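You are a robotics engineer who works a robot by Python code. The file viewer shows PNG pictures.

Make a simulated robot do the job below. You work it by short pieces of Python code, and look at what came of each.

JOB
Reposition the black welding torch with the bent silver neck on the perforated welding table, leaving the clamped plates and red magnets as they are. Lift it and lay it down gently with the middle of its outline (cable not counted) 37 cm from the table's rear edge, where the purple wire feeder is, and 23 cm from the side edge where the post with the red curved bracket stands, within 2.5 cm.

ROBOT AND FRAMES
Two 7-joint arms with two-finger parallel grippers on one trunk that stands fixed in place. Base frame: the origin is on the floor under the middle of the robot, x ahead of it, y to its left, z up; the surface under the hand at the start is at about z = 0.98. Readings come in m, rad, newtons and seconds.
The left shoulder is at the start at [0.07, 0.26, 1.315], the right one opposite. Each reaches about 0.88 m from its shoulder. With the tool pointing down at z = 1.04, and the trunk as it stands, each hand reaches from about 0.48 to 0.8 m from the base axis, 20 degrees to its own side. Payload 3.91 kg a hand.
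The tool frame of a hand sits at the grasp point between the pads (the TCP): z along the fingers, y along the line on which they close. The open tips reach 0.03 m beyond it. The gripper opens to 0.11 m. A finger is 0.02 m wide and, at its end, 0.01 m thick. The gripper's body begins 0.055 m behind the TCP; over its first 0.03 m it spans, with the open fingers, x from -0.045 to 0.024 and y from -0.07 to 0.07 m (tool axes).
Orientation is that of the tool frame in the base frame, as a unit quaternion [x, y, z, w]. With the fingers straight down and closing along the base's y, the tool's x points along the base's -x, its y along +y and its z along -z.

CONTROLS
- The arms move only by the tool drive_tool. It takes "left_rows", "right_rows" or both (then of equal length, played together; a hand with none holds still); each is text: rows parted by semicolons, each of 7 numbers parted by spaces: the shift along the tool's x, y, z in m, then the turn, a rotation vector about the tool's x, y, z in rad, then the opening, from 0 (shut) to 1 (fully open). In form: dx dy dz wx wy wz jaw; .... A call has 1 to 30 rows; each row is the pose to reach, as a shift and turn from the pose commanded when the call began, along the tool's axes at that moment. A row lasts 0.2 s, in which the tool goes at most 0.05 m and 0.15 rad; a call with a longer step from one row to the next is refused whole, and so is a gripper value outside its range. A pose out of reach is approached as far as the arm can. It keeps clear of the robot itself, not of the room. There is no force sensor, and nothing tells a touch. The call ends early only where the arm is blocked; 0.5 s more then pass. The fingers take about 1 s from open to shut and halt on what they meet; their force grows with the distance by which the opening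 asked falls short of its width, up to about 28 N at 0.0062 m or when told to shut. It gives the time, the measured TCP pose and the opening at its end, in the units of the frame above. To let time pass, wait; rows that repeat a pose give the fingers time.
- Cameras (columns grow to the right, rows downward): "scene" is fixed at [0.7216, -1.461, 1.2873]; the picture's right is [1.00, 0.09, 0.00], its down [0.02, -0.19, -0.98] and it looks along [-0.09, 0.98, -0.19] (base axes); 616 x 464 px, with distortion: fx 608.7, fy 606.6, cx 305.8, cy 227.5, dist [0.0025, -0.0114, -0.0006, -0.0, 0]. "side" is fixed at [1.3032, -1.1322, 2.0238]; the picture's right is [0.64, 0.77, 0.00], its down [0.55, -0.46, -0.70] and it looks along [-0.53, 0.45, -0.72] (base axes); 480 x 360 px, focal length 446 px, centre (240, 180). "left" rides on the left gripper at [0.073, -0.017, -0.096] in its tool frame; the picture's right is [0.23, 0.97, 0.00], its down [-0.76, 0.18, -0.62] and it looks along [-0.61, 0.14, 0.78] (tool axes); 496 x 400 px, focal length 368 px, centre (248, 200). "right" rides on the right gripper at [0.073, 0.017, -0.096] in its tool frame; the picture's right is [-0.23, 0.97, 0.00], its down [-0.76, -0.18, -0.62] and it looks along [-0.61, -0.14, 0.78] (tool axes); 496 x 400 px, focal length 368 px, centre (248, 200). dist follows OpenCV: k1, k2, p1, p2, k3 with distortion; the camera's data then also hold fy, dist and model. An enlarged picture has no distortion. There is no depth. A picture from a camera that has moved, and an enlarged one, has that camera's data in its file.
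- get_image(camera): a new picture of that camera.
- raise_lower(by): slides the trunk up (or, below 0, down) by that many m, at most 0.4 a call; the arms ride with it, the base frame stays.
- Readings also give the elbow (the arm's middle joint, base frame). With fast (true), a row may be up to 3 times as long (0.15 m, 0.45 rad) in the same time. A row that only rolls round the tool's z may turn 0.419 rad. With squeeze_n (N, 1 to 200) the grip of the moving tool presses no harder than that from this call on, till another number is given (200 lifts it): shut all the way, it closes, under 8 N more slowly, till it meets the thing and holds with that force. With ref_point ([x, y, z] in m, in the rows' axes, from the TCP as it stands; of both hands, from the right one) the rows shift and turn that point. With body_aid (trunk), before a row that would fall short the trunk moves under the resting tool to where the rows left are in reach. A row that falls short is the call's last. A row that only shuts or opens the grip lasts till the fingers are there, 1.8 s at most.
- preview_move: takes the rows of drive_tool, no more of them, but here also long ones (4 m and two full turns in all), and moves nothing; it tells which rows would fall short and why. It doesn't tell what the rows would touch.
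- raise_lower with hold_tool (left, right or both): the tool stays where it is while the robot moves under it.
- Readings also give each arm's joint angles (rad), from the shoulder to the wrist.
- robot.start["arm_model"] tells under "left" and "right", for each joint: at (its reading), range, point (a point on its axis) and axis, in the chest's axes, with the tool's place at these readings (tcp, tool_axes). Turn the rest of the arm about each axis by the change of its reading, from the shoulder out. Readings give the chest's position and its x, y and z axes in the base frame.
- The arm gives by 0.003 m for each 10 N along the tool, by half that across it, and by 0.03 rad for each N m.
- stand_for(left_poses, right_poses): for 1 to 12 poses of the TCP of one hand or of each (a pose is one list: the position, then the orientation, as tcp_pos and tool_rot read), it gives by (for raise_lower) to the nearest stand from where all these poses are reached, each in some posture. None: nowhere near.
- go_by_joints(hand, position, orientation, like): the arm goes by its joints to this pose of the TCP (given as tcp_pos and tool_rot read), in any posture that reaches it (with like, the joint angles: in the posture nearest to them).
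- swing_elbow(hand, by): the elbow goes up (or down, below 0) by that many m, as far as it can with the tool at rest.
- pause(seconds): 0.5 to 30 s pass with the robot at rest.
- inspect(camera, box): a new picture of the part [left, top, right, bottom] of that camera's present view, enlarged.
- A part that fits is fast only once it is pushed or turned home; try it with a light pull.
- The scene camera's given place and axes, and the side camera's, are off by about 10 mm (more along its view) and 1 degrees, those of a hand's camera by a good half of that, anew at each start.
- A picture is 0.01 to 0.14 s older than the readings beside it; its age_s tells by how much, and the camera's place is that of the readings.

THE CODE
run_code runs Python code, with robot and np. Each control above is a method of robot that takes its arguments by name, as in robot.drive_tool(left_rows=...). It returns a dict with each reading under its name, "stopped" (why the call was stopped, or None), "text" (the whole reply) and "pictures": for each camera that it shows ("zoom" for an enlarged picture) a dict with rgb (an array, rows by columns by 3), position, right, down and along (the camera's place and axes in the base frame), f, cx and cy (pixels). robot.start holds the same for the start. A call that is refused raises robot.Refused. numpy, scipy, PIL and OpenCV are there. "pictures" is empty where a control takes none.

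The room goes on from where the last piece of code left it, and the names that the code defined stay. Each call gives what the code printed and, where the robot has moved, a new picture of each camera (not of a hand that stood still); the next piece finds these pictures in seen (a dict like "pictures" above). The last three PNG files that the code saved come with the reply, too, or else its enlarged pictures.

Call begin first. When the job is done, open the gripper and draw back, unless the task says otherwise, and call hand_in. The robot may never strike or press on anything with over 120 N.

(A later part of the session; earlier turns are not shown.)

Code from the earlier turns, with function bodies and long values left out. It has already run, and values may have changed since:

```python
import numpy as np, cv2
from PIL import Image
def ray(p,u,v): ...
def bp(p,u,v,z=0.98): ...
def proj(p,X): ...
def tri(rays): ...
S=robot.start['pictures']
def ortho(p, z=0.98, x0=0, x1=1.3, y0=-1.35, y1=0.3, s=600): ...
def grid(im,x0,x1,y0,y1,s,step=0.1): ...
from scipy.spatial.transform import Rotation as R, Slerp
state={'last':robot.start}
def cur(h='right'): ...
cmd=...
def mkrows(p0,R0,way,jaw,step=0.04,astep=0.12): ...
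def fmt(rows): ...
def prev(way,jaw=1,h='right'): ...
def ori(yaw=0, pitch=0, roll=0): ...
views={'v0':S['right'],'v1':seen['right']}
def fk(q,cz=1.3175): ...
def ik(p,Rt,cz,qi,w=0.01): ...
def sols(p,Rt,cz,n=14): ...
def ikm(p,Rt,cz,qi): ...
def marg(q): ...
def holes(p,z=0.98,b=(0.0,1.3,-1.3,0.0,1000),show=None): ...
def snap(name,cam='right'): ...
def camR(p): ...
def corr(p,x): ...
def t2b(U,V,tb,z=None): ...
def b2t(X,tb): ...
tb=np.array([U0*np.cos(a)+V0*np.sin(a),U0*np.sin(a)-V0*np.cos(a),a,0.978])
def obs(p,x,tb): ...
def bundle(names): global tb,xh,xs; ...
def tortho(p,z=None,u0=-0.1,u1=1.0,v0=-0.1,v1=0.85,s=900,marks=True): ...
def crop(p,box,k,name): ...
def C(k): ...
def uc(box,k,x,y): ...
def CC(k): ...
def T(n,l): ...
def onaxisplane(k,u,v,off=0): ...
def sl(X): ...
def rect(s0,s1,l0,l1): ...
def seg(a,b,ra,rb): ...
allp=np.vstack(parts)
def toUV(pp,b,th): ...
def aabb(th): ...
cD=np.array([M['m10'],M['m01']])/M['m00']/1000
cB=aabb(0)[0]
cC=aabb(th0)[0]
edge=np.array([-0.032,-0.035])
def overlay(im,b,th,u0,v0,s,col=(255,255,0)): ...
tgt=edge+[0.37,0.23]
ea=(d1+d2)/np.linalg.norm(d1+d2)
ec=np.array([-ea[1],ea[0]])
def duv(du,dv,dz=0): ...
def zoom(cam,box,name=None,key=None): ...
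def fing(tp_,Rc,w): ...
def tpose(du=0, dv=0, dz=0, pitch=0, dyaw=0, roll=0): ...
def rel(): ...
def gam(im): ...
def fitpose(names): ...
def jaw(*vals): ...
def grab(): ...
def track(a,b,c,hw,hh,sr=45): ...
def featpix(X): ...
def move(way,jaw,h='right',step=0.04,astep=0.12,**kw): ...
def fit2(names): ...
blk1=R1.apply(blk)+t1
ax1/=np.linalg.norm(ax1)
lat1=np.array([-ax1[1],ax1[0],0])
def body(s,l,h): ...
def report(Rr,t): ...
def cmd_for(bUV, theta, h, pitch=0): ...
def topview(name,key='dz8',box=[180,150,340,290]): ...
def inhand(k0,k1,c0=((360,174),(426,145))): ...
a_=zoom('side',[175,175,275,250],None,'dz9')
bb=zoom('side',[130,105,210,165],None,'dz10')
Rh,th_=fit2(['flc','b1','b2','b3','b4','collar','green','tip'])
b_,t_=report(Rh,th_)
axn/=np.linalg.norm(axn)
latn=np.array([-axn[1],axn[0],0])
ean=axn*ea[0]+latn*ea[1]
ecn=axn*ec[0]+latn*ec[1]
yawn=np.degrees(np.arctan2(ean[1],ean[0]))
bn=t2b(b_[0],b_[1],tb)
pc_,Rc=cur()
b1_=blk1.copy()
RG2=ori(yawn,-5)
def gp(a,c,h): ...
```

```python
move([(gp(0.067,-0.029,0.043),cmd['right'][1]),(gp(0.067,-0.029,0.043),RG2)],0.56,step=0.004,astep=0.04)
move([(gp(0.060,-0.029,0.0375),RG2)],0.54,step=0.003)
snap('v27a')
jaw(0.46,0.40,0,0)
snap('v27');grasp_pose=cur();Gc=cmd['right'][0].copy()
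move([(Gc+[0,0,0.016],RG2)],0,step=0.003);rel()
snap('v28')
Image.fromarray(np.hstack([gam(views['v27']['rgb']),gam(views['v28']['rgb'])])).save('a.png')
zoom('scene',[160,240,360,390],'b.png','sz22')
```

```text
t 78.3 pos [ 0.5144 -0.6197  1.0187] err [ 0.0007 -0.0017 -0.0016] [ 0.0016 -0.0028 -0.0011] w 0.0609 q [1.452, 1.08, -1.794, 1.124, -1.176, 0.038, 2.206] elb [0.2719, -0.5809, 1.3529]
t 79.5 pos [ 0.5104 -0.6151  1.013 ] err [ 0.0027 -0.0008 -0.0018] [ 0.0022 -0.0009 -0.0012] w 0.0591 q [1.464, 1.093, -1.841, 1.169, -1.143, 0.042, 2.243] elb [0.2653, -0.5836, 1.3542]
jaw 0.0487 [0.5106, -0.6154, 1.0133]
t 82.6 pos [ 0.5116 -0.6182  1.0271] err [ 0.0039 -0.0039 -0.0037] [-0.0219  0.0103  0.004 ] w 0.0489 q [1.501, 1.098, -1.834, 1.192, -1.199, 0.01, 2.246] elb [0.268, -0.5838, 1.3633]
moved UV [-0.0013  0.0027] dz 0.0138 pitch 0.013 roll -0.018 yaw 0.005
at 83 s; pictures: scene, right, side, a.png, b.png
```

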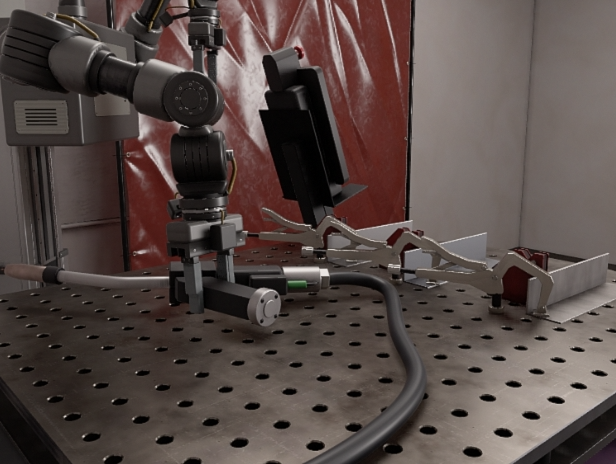

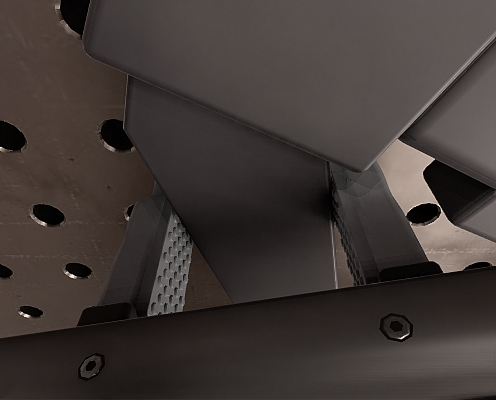

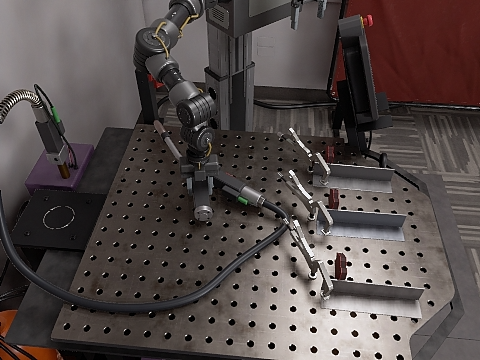

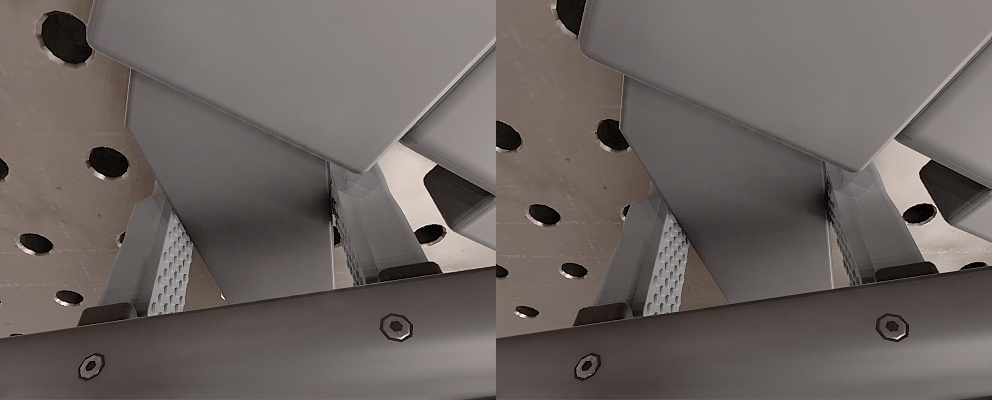

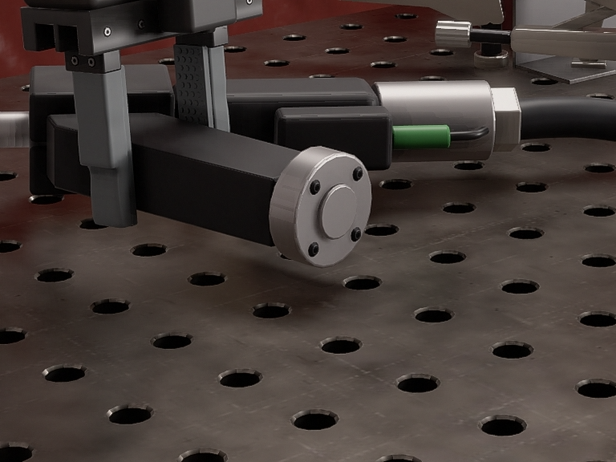

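```python
move([(Gc+[0,0,0.019],RG2),(Gc+duv(0.04,-0.002,0.019),RG2)],0,step=0.003);rel()
snap('v29');inhand('v28','v29',((362,167),(408,140)))
topview('a.png')
zoom('scene',[160,240,460,380],'b.png','sz24')
zoom('scene',[330,235,450,325],'c.png','sz25')
```

```text
t 87.1 pos [ 0.536  -0.584   1.0337] err [ 0.0013  0.0007 -0.0001] [-0.0206  0.0141  0.0001] w 0.0488 q [1.504, 1.023, -1.806, 1.182, -1.236, -0.002, 2.309] elb [0.2907, -0.5693, 1.3605]
moved UV [ 0.0401 -0.0044] dz 0.0204 pitch 0.016 roll -0.016 yaw 0.001
in-hand px [(-1, 1, 0.71), (0, 0, 0.99)]
at 87 s; pictures: scene, right, side, a.png, b.png, c.png
```

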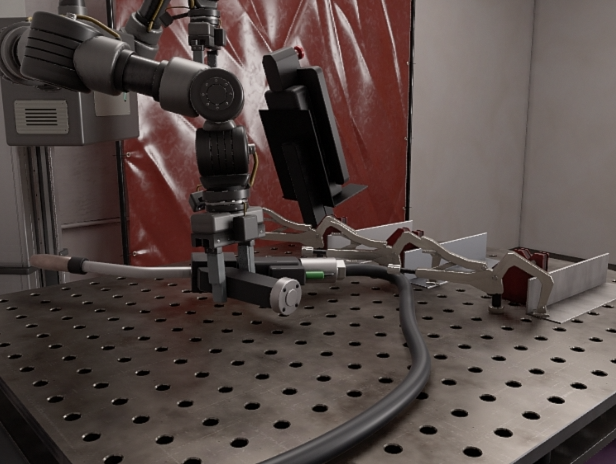

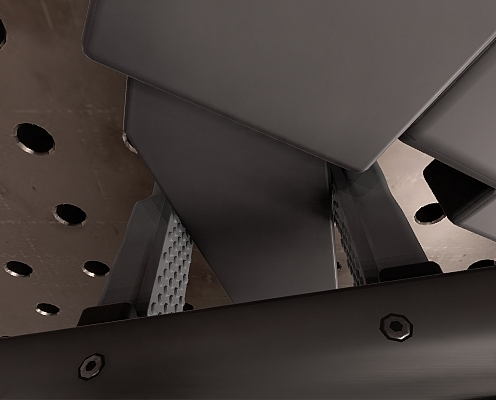

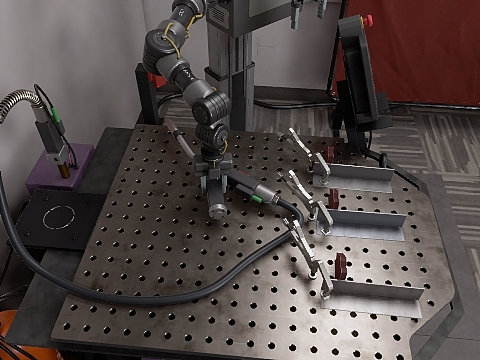

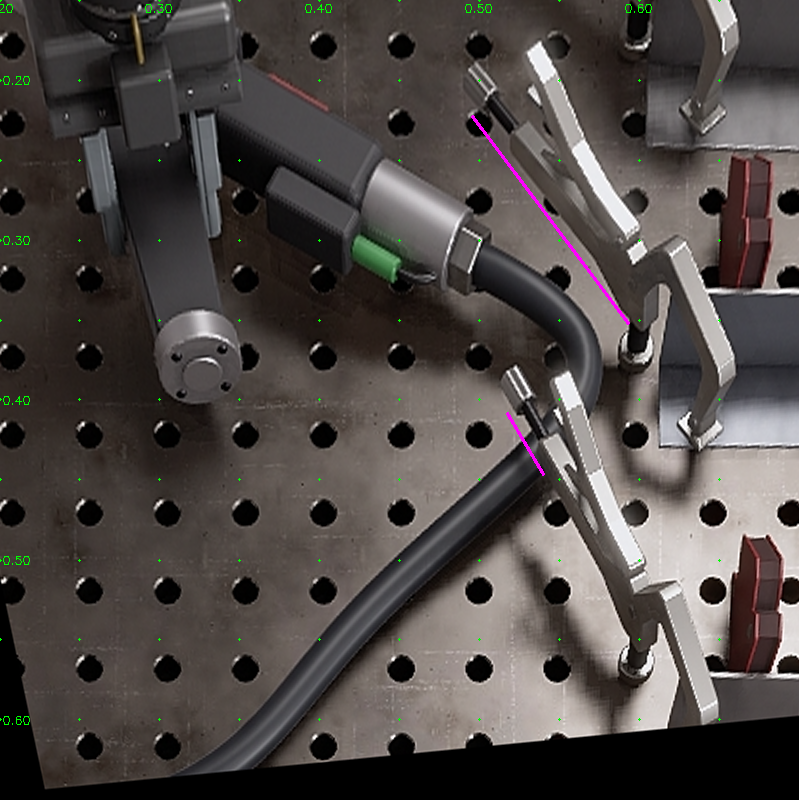

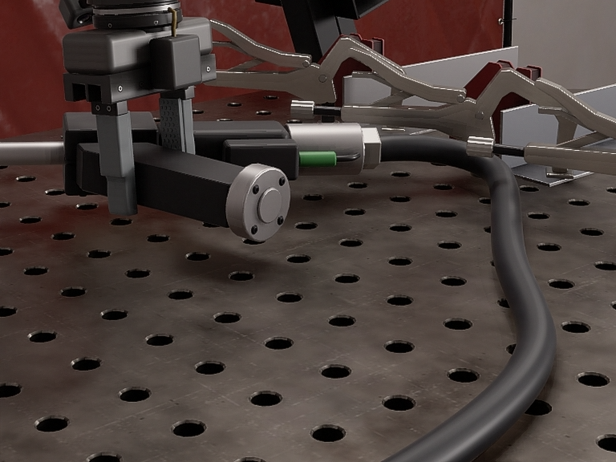

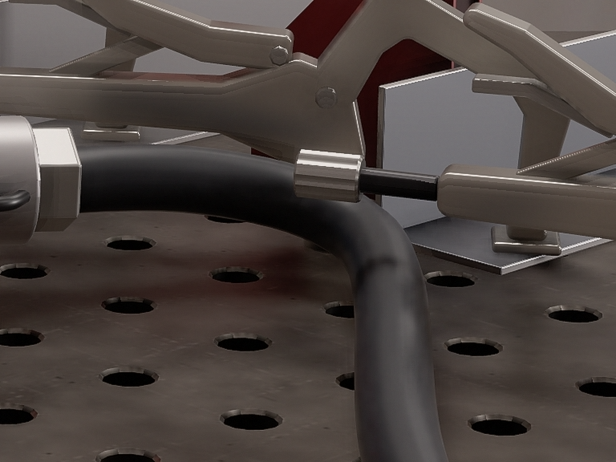

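```python
RG3=R.from_rotvec([0,0,-0.025])*RG2
move([(Gc+duv(0.060,0.001,0.014),RG3)],0,step=0.002);rel()
snap('v30');inhand('v28','v30',((362,167),(408,140)))
zoom('scene',[200,235,400,385],'a.png','sz22')
a_=zoom('side',[195,175,295,250],None,'dz9');bb=zoom('side',[150,105,230,165],None,'dz10')
Image.fromarray(np.hstack([a_['rgb'],bb['rgb']])).save('b.png')
zoom('scene',[25,230,125,305],'c.png','sz23')
```

```text
t 89.8 pos [ 0.5529 -0.5728  1.0266] err [ 0.0019 -0.0001 -0.0022] [-0.0034  0.0047 -0.0012] w 0.0487 q [1.485, 0.974, -1.794, 1.124, -1.225, 0.014, 2.332] elb [0.3056, -0.5554, 1.357]
moved UV [ 0.06   -0.0004] dz 0.0133 pitch 0.003 roll -0.002 yaw -0.025
in-hand px [(0, 0, 0.73), (0, 0, 0.97)]
at 90 s; pictures: scene, right, side, a.png, b.png, c.png
```

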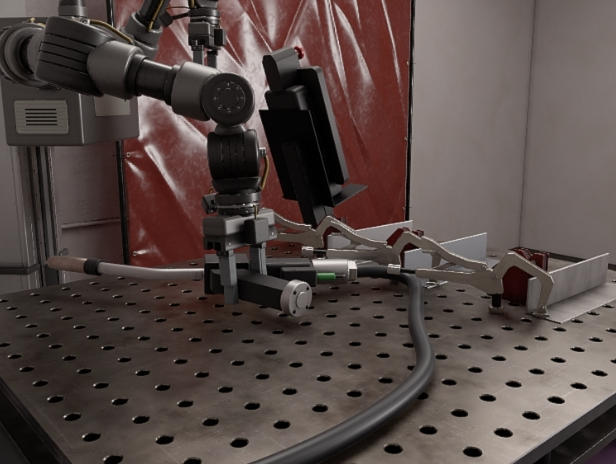

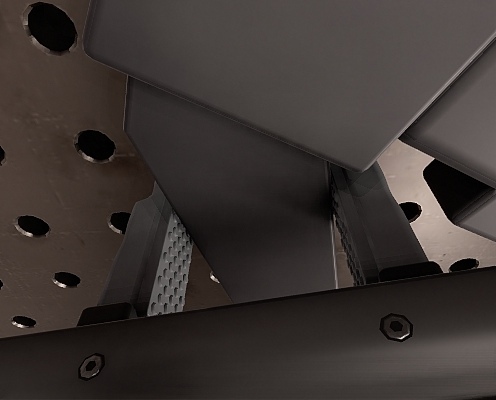

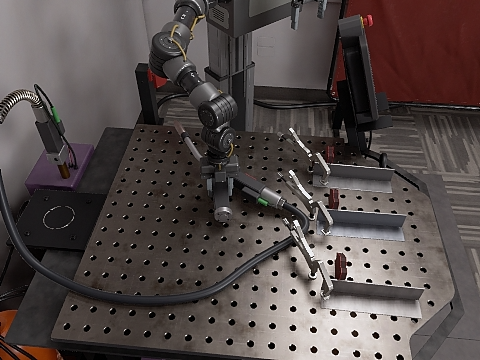

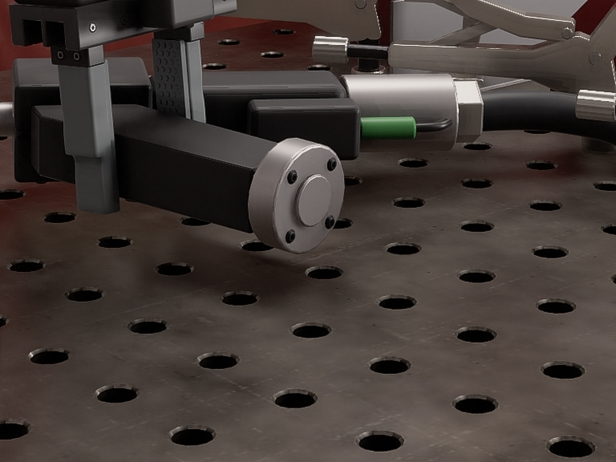

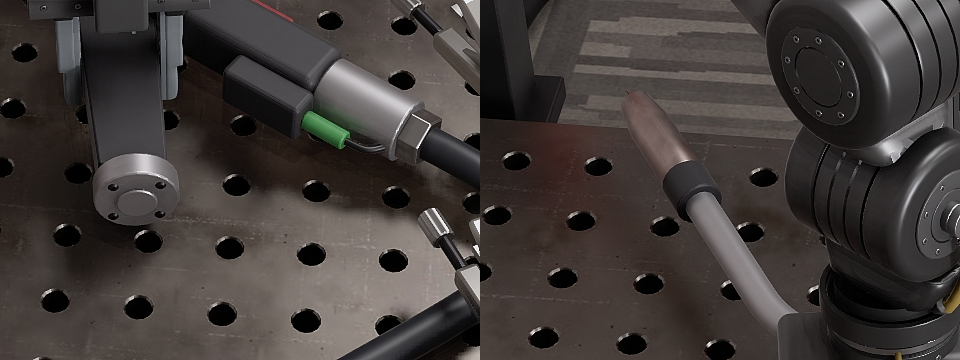

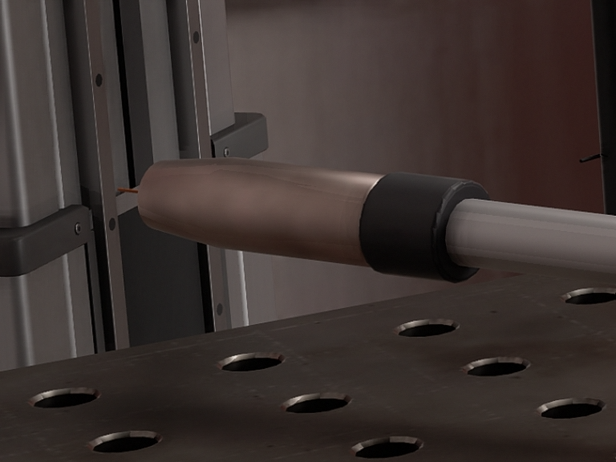

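```python
T('flc',[('sz22',(314,200)),('dz9',(137,203))])
T('b1',[('sz22',(292,177)),('dz9',(112,186))])
T('b2',[('sz22',(332,164)),('dz9',(160,183))])
T('b3',[('sz22',(290,236)),('dz9',(113,216))])
T('b4',[('sz22',(330,222)),('dz9',(161,213))])
T('collar',[('sz23',(458,232)),('dz10',(223,204))])
T('tip',[('sz23',(147,193)),('dz10',(156,101))])
T('green',[('sz22',(413,127)),('dz9',(344,139))])
Rh,th_=fit2(['flc','b1','b2','b3','b4','collar','green','tip']);b_,t_=report(Rh,th_)
topview('a.png','dz8',[240,165,360,270])
zoom('scene',[360,240,460,315],'b.png','sz25')
```

```text
flc [ 0.6486 -0.6312  1.0135] h 0.0362 UV [0.3445 0.4004] res 0.0006
b1 [ 0.6391 -0.642   1.0281] h 0.0509 UV [0.3302 0.4015] res 0.0001
b2 [ 0.6554 -0.6183  1.0275] h 0.0502 UV [0.3584 0.3961] res 0.0002
b3 [ 0.6383 -0.6419  0.9996] h 0.0224 UV [0.3297 0.4008] res 0.0005
b4 [ 0.6546 -0.6176  0.9986] h 0.0213 UV [0.3584 0.3951] res 0.0003
collar [ 0.3083 -0.5196  1.0247] h 0.0475 UV [0.1817 0.0815] res 0.0019
tip [ 0.2124 -0.4994  1.029 ] h 0.0517 UV [ 0.1279 -0.0004] res 0.0016
green [ 0.6897 -0.5005  1.0121] h 0.0349 UV [0.4659 0.3367] res 0.0001
res [0.0006 0.0008 0.0006 0.0002 0.001  0.0008 0.0006 0.0003] pitch 0.033 roll 0.009 yaw -0.009
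{'blkFL': np.float64(0.0164), 'blkFR': np.float64(0.0158), 'blkRL': np.float64(0.0142), 'blkRR': np.float64(0.0137), 'flange': np.float64(0.0106), 'cyl': np.float64(0.0125), 'tip': np.float64(0.0424)}
blk [0.3318 0.2244] theta 29.8 outline middle from edges [0.356  0.2332] carried C [0.3566 0.2317] nut [0.52   0.3323] tip [ 0.1271 -0.0002]
at 90 s; pictures: a.png, b.png
```

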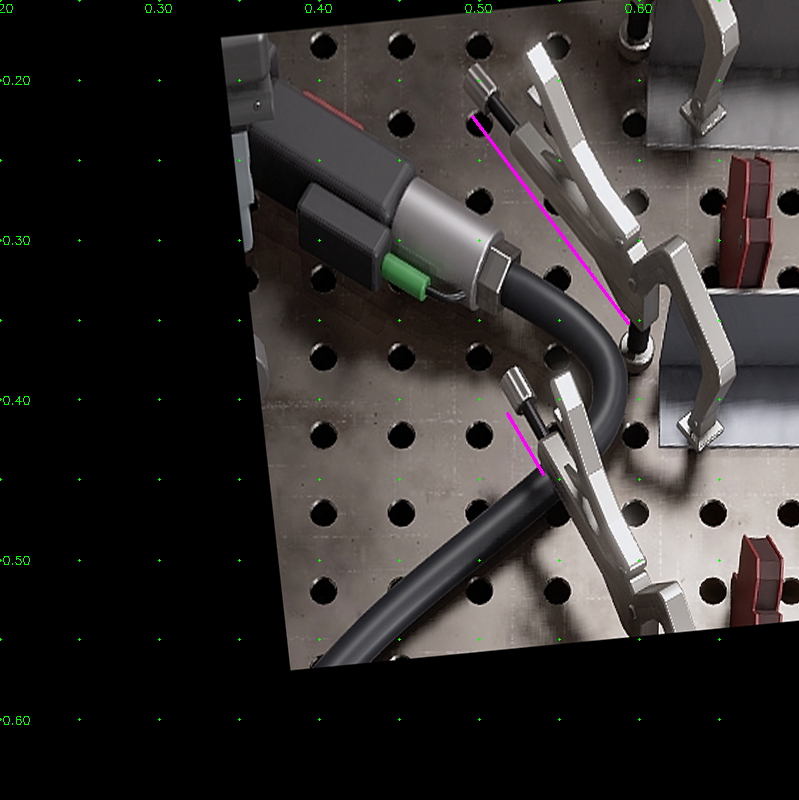

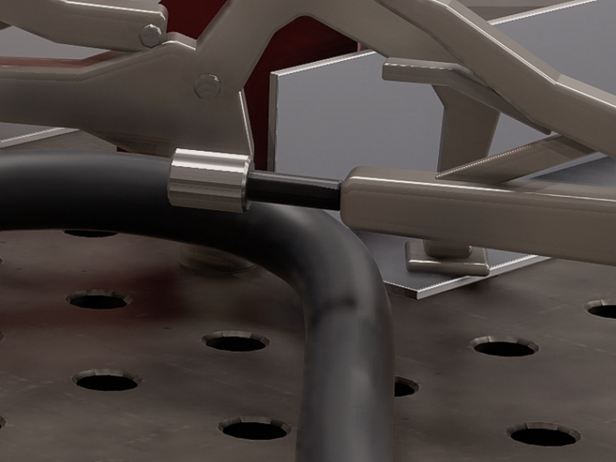

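```python
cmd_at=cmd['right'];meas_at=cur()
bf=b_+[0.012,-0.0005];tf=np.radians(30.3)
move([cmd_for(bf,tf,0.011,0.02),cmd_for(bf,tf,0.005,0.005)],0,step=0.002,astep=0.012)
move([cmd_for(bf,tf,-0.003,0.005)],0,step=0.001,astep=0.012);rel()
snap('v31');inhand('v28','v31',((362,167),(408,140)))
zoom('scene',[200,235,400,385],'a.png','sz22')
topview('b.png','dz8',[240,165,360,270])
```

```text
t 91.9 pos [ 0.56   -0.5637  1.0195] err [ 0.0016  0.0004 -0.0004] [-0.0046  0.0056 -0.0042] w 0.0487 q [1.459, 0.97, -1.777, 1.145, -1.189, -0.014, 2.367] elb [0.3095, -0.5553, 1.3504]
t 94.1 pos [ 0.5593 -0.5648  1.0149] err [ 0.0009 -0.0007  0.003 ] [-0.0002  0.0002 -0.0013] w 0.0489 q [1.429, 0.967, -1.744, 1.127, -1.185, -0.021, 2.346] elb [0.3073, -0.555, 1.3454]
moved UV [ 0.0702 -0.0016] dz 0.0016 pitch -0.030 roll -0.009 yaw -0.033
in-hand px [(0, 0, 0.79), (-9, 20, 0.73)]
at 94 s; pictures: scene, right, side, a.png, b.png
```

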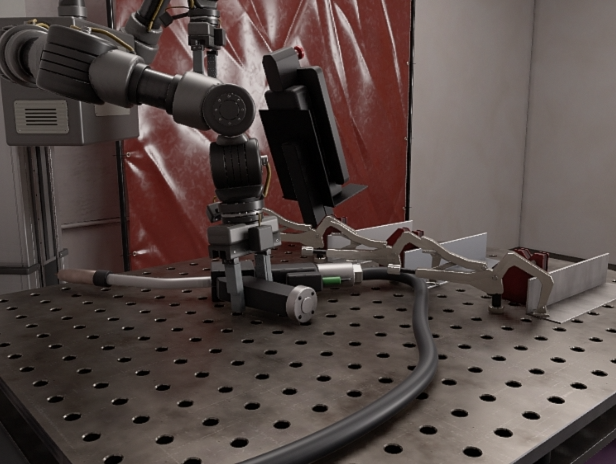

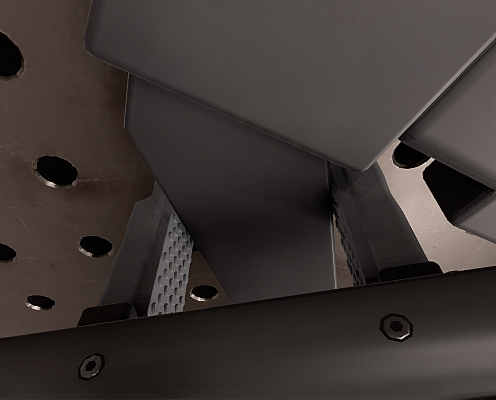

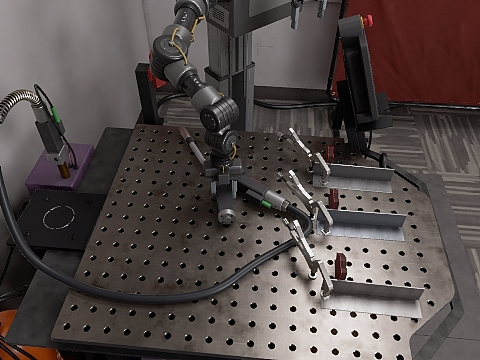

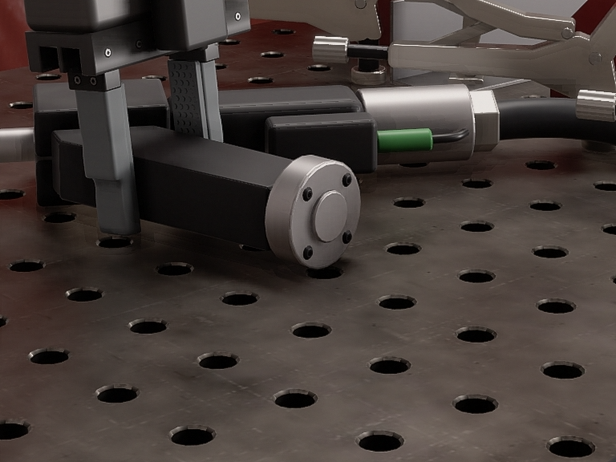

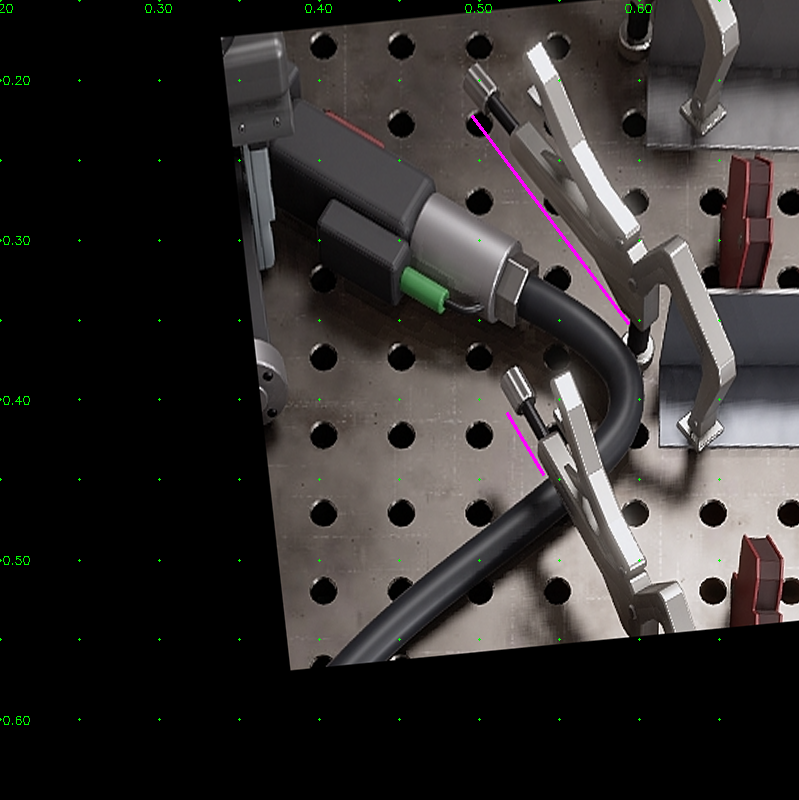

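```python
move([(cmd['right'][0]+[0,0,0.0015],cmd['right'][1])],0,step=0.002)
jaw(0.40,0.43,0.46,0.50,0.55,0.55)
pc_,Rc=cmd['right']
move([(pc_+ean*0.004+[0,0,0.004],Rc),(pc_+ean*0.004+[0,0,0.07],Rc)],0.55,step=0.008)
move([(pc_+[0,0,0.18],Rc)],1.0,step=0.025)
snap('v32')
zoom('scene',[200,235,400,385],'a.png','sz22')
a_=zoom('side',[195,175,295,250],None,'dz9');bb=zoom('side',[150,105,230,165],None,'dz10')
Image.fromarray(np.hstack([a_['rgb'],bb['rgb']])).save('b.png')
zoom('scene',[35,240,135,315],'c.png','sz23')
```

```text
t 95.1 pos [ 0.5592 -0.5649  1.0149] err [ 0.0008 -0.0008  0.0015] [-0.0002  0.0002 -0.0013] w 0.0489 q [1.429, 0.967, -1.744, 1.127, -1.185, -0.021, 2.346] elb [0.3073, -0.555, 1.3454]
jaw 0.0606 [0.5601, -0.5631, 1.013]
t 100.1 pos [ 0.5625 -0.5659  1.083 ] err [ 0.0007  0.0004 -0.0004] [-0.0032 -0.0032 -0.0039] w 0.0606 q [1.623, 0.988, -1.822, 1.18, -1.297, 0.03, 2.377] elb [0.3034, -0.5575, 1.3849]
t 101.6 pos [ 0.559  -0.5648  1.1919] err [ 0.0006 -0.0007 -0.0015] [-0.0031 -0.0009  0.0068] w 0.1103 q [1.993, 0.96, -2.107, 1.25, -1.384, 0.204, 2.426] elb [0.2914, -0.5536, 1.4646]
at 102 s; pictures: scene, right, side, a.png, b.png, c.png
```

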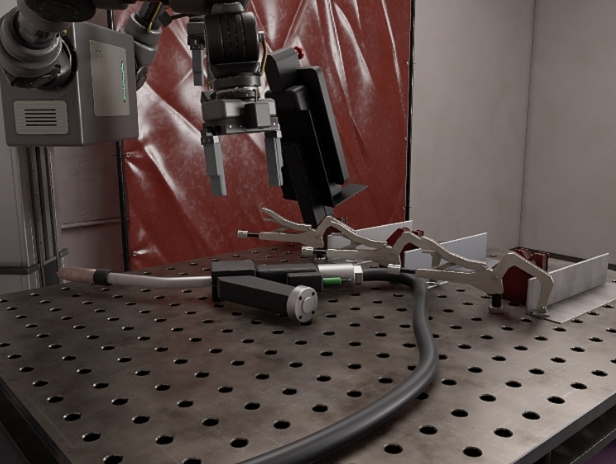

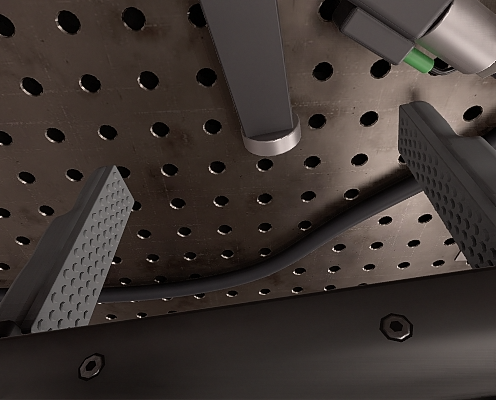

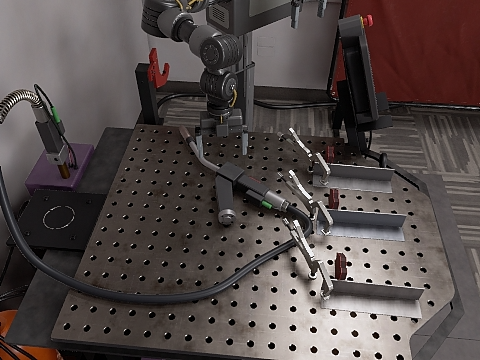

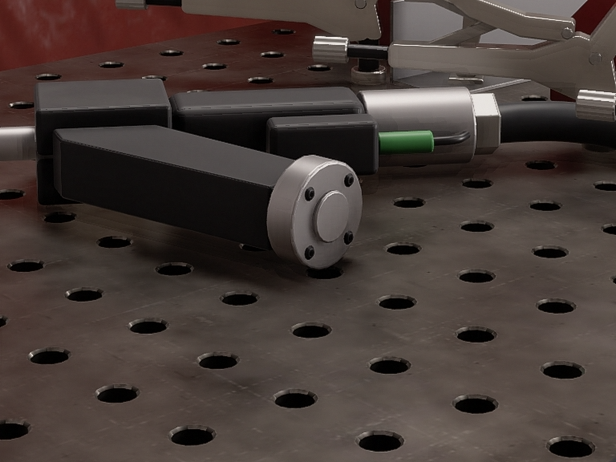

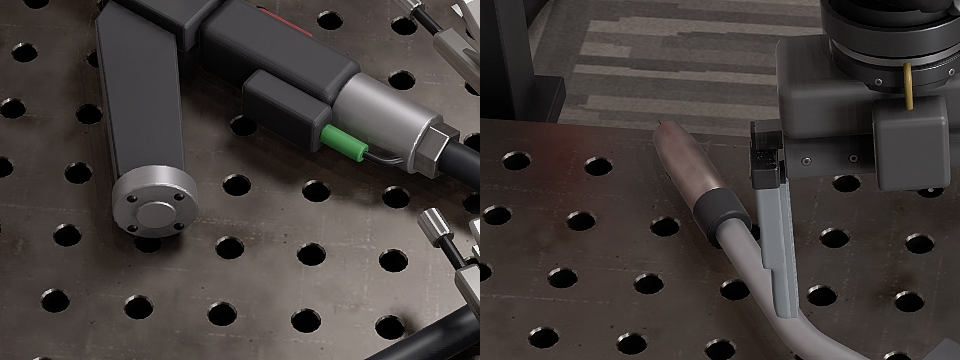

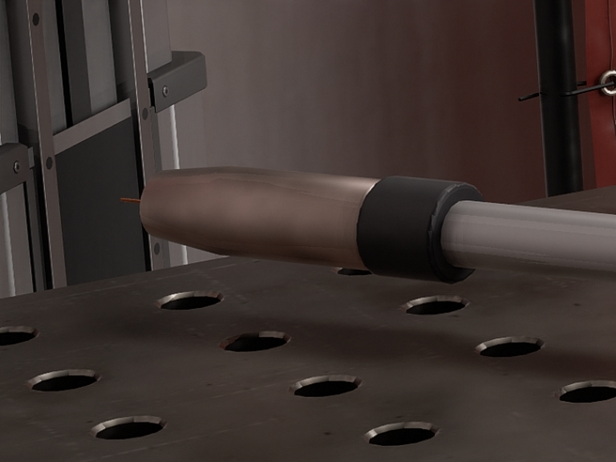

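```python
T('flc',[('sz22',(333,216)),('dz9',(156,215))])
T('b1',[('sz22',(309,193)),('dz9',(131,198))])
T('b2',[('sz22',(349,180)),('dz9',(179,196))])
T('b3',[('sz22',(308,252)),('dz9',(132,228))])
T('b4',[('sz22',(348,238)),('dz9',(180,226))])
T('collar',[('sz23',(453,233)),('dz10',(252,229))])
T('tip',[('sz23',(150,203)),('dz10',(187,130))])
T('green',[('sz22',(431,141)),('dz9',(363,153))])
Rh,th_=fit2(['flc','b1','b2','b3','b4','collar','green','tip']);b_,t_=report(Rh,th_)
for n,c in dict(B=cB,C=cC,D=cD).items(): print(n,toUV(c,b_,t_)-edge)
way=[([0.47,-0.50,1.27],ori(-15,-12))]
r=prev(way)
if 'every row' in r['text']: move(way,1.0,step=0.025)
r=robot.pause(seconds=5);state['last']=r
now=robot.get_image(camera='side')['pictures']['side']
z=zoom('side',[110,105,350,285],None,'dz11')
im=tortho(CC('dz11'),z=tb[3],u0=-0.08,u1=0.72,v0=-0.1,v1=0.55,s=1300,marks=False)
def px(u,v): return int(round((u+0.08)*1300)),int(round((v+0.1)*1300))
for t in np.arange(0,0.7,0.04):
    cv2.line(im,px(edge[0],t),px(edge[0],t+0.01),(0,255,0),1);cv2.line(im,px(t,edge[1]),px(t+0.01,edge[1]),(0,255,0),1)
overlay(im,b_,t_,-0.08,-0.1,1300);cv2.circle(im,px(*tgt),int(0.025*1300),(0,255,255),1)
w=toUV(allp,b_,t_);cv2.rectangle(im,px(*w.min(0)),px(*w.max(0)),(255,0,255),1);cv2.drawMarker(im,px(*((w.min(0)+w.max(0))/2)),(255,0,255),cv2.MARKER_CROSS,12,1)
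Image.fromarray(im).save('a.png')
d=cv2.absdiff(cv2.GaussianBlur(now['rgb'],(3,3),0),cv2.GaussianBlur(S['side']['rgb'],(3,3),0))
Image.fromarray(cv2.resize(np.clip(d.astype(int)*4,0,255).astype(np.uint8),None,fx=2,fy=2)).save('b.png')
zoom('scene',[200,235,400,385],'c.png','sz30')
```

```text
flc [ 0.6566 -0.6232  1.0033] h 0.0260 UV [0.3559 0.4004] res 0.0005
b1 [ 0.6463 -0.6338  1.0178] h 0.0405 UV [0.3411 0.4007] res 0.0004
b2 [ 0.6631 -0.6103  1.017 ] h 0.0398 UV [0.3696 0.3959] res 0.0002
b3 [ 0.6459 -0.6336  0.989 ] h 0.0118 UV [0.3409 0.4003] res 0.0007
b4 [ 0.6627 -0.6096  0.9879] h 0.0106 UV [0.3698 0.3951] res 0.0005
collar [ 0.3167 -0.507   1.0043] h 0.0270 UV [0.1965 0.0785] res 0.0014
tip [ 0.2213 -0.4858  1.0054] h 0.0281 UV [ 0.1438 -0.0038] res 0.0011
green [ 0.6993 -0.4928  1.0022] h 0.0249 UV [0.4781 0.338 ] res 0.0004
res [0.001  0.001  0.0005 0.0004 0.0013 0.0003 0.0007 0.0003] pitch 0.007 roll -0.003 yaw -0.022
{'blkFL': np.float64(0.0003), 'blkFR': np.float64(0.0005), 'blkRL': np.float64(-0.0001), 'blkRR': np.float64(0.0), 'flange': np.float64(-0.0), 'cyl': np.float64(0.0028), 'tip': np.float64(0.0189)}
blk [0.3451 0.2238] theta 30.6 outline middle from edges [0.3702 0.2313] carried C [0.3703 0.231 ] nut [0.532  0.3341] tip [ 0.1433 -0.0033]
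B [0.3297 0.2641]
C [0.3703 0.231 ]
D [0.3698 0.2712]
3 every row is in reach
t 103.3 pos [ 0.4719 -0.5013  1.2693] err [ 0.0019 -0.0013 -0.0007] [-0.0009 -0.0046 -0.0043] w 0.1103 q [2.454, 1.115, -2.288, 1.89, -1.431, 0.194, 2.517] elb [0.205, -0.5914, 1.516]
at 108 s; pictures: scene, right, side, a.png, b.png, c.png
```

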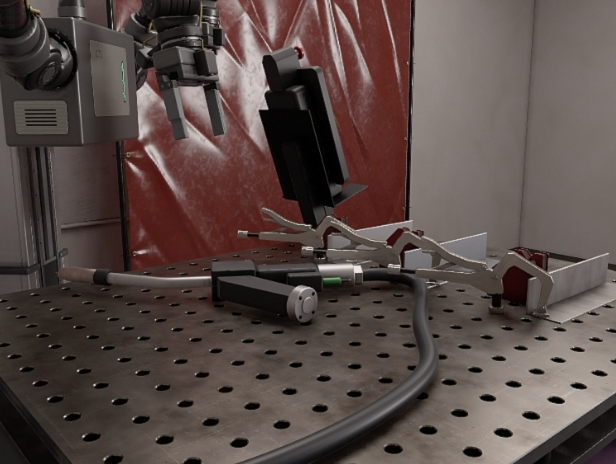

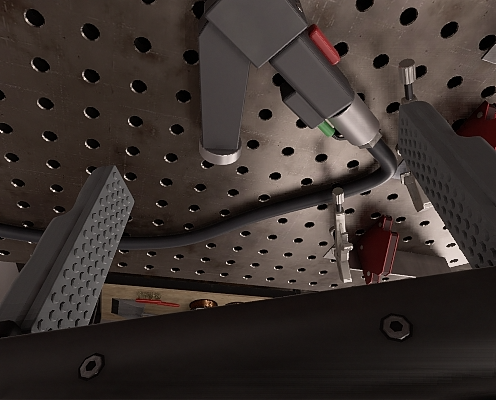

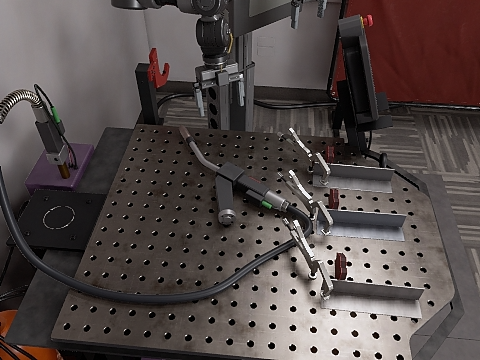

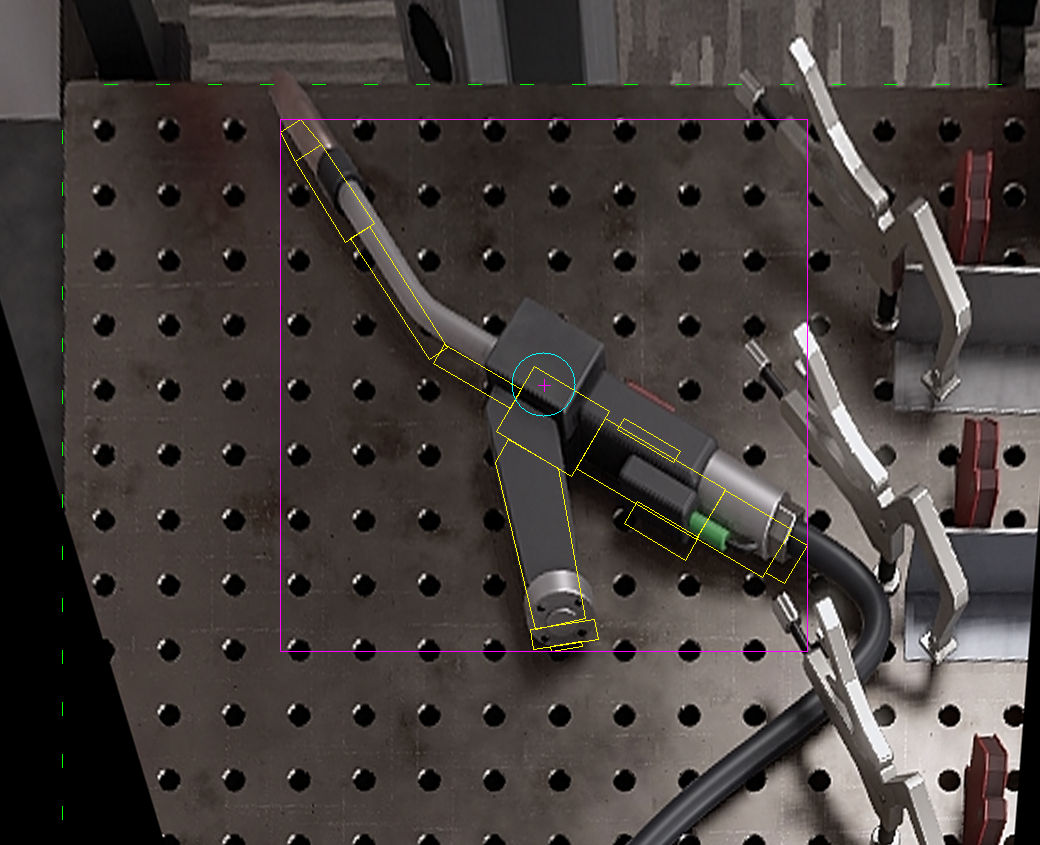

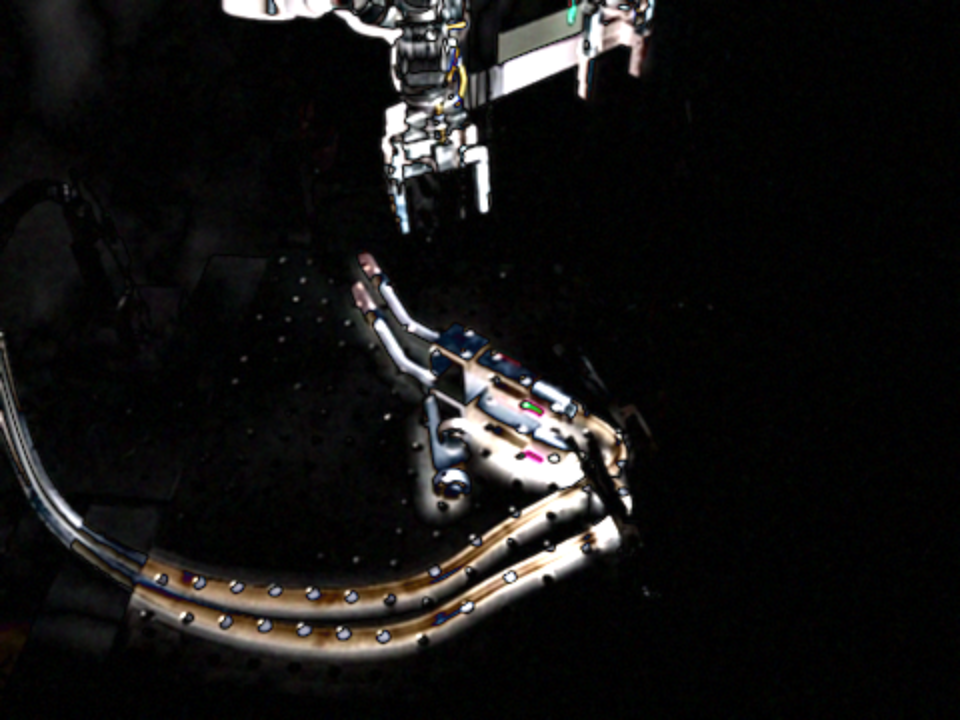

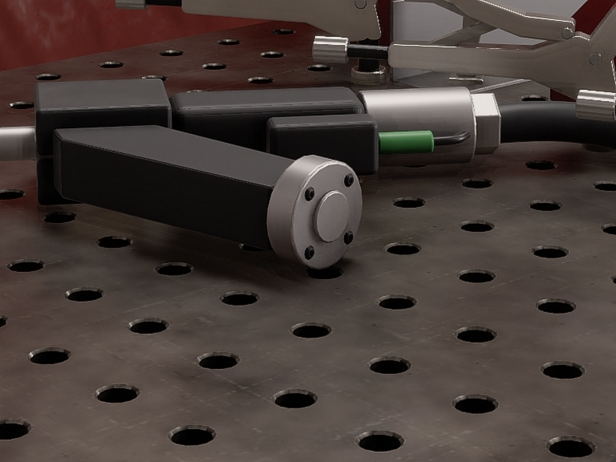

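Request:
hand_in()

```text
Handed in.
```

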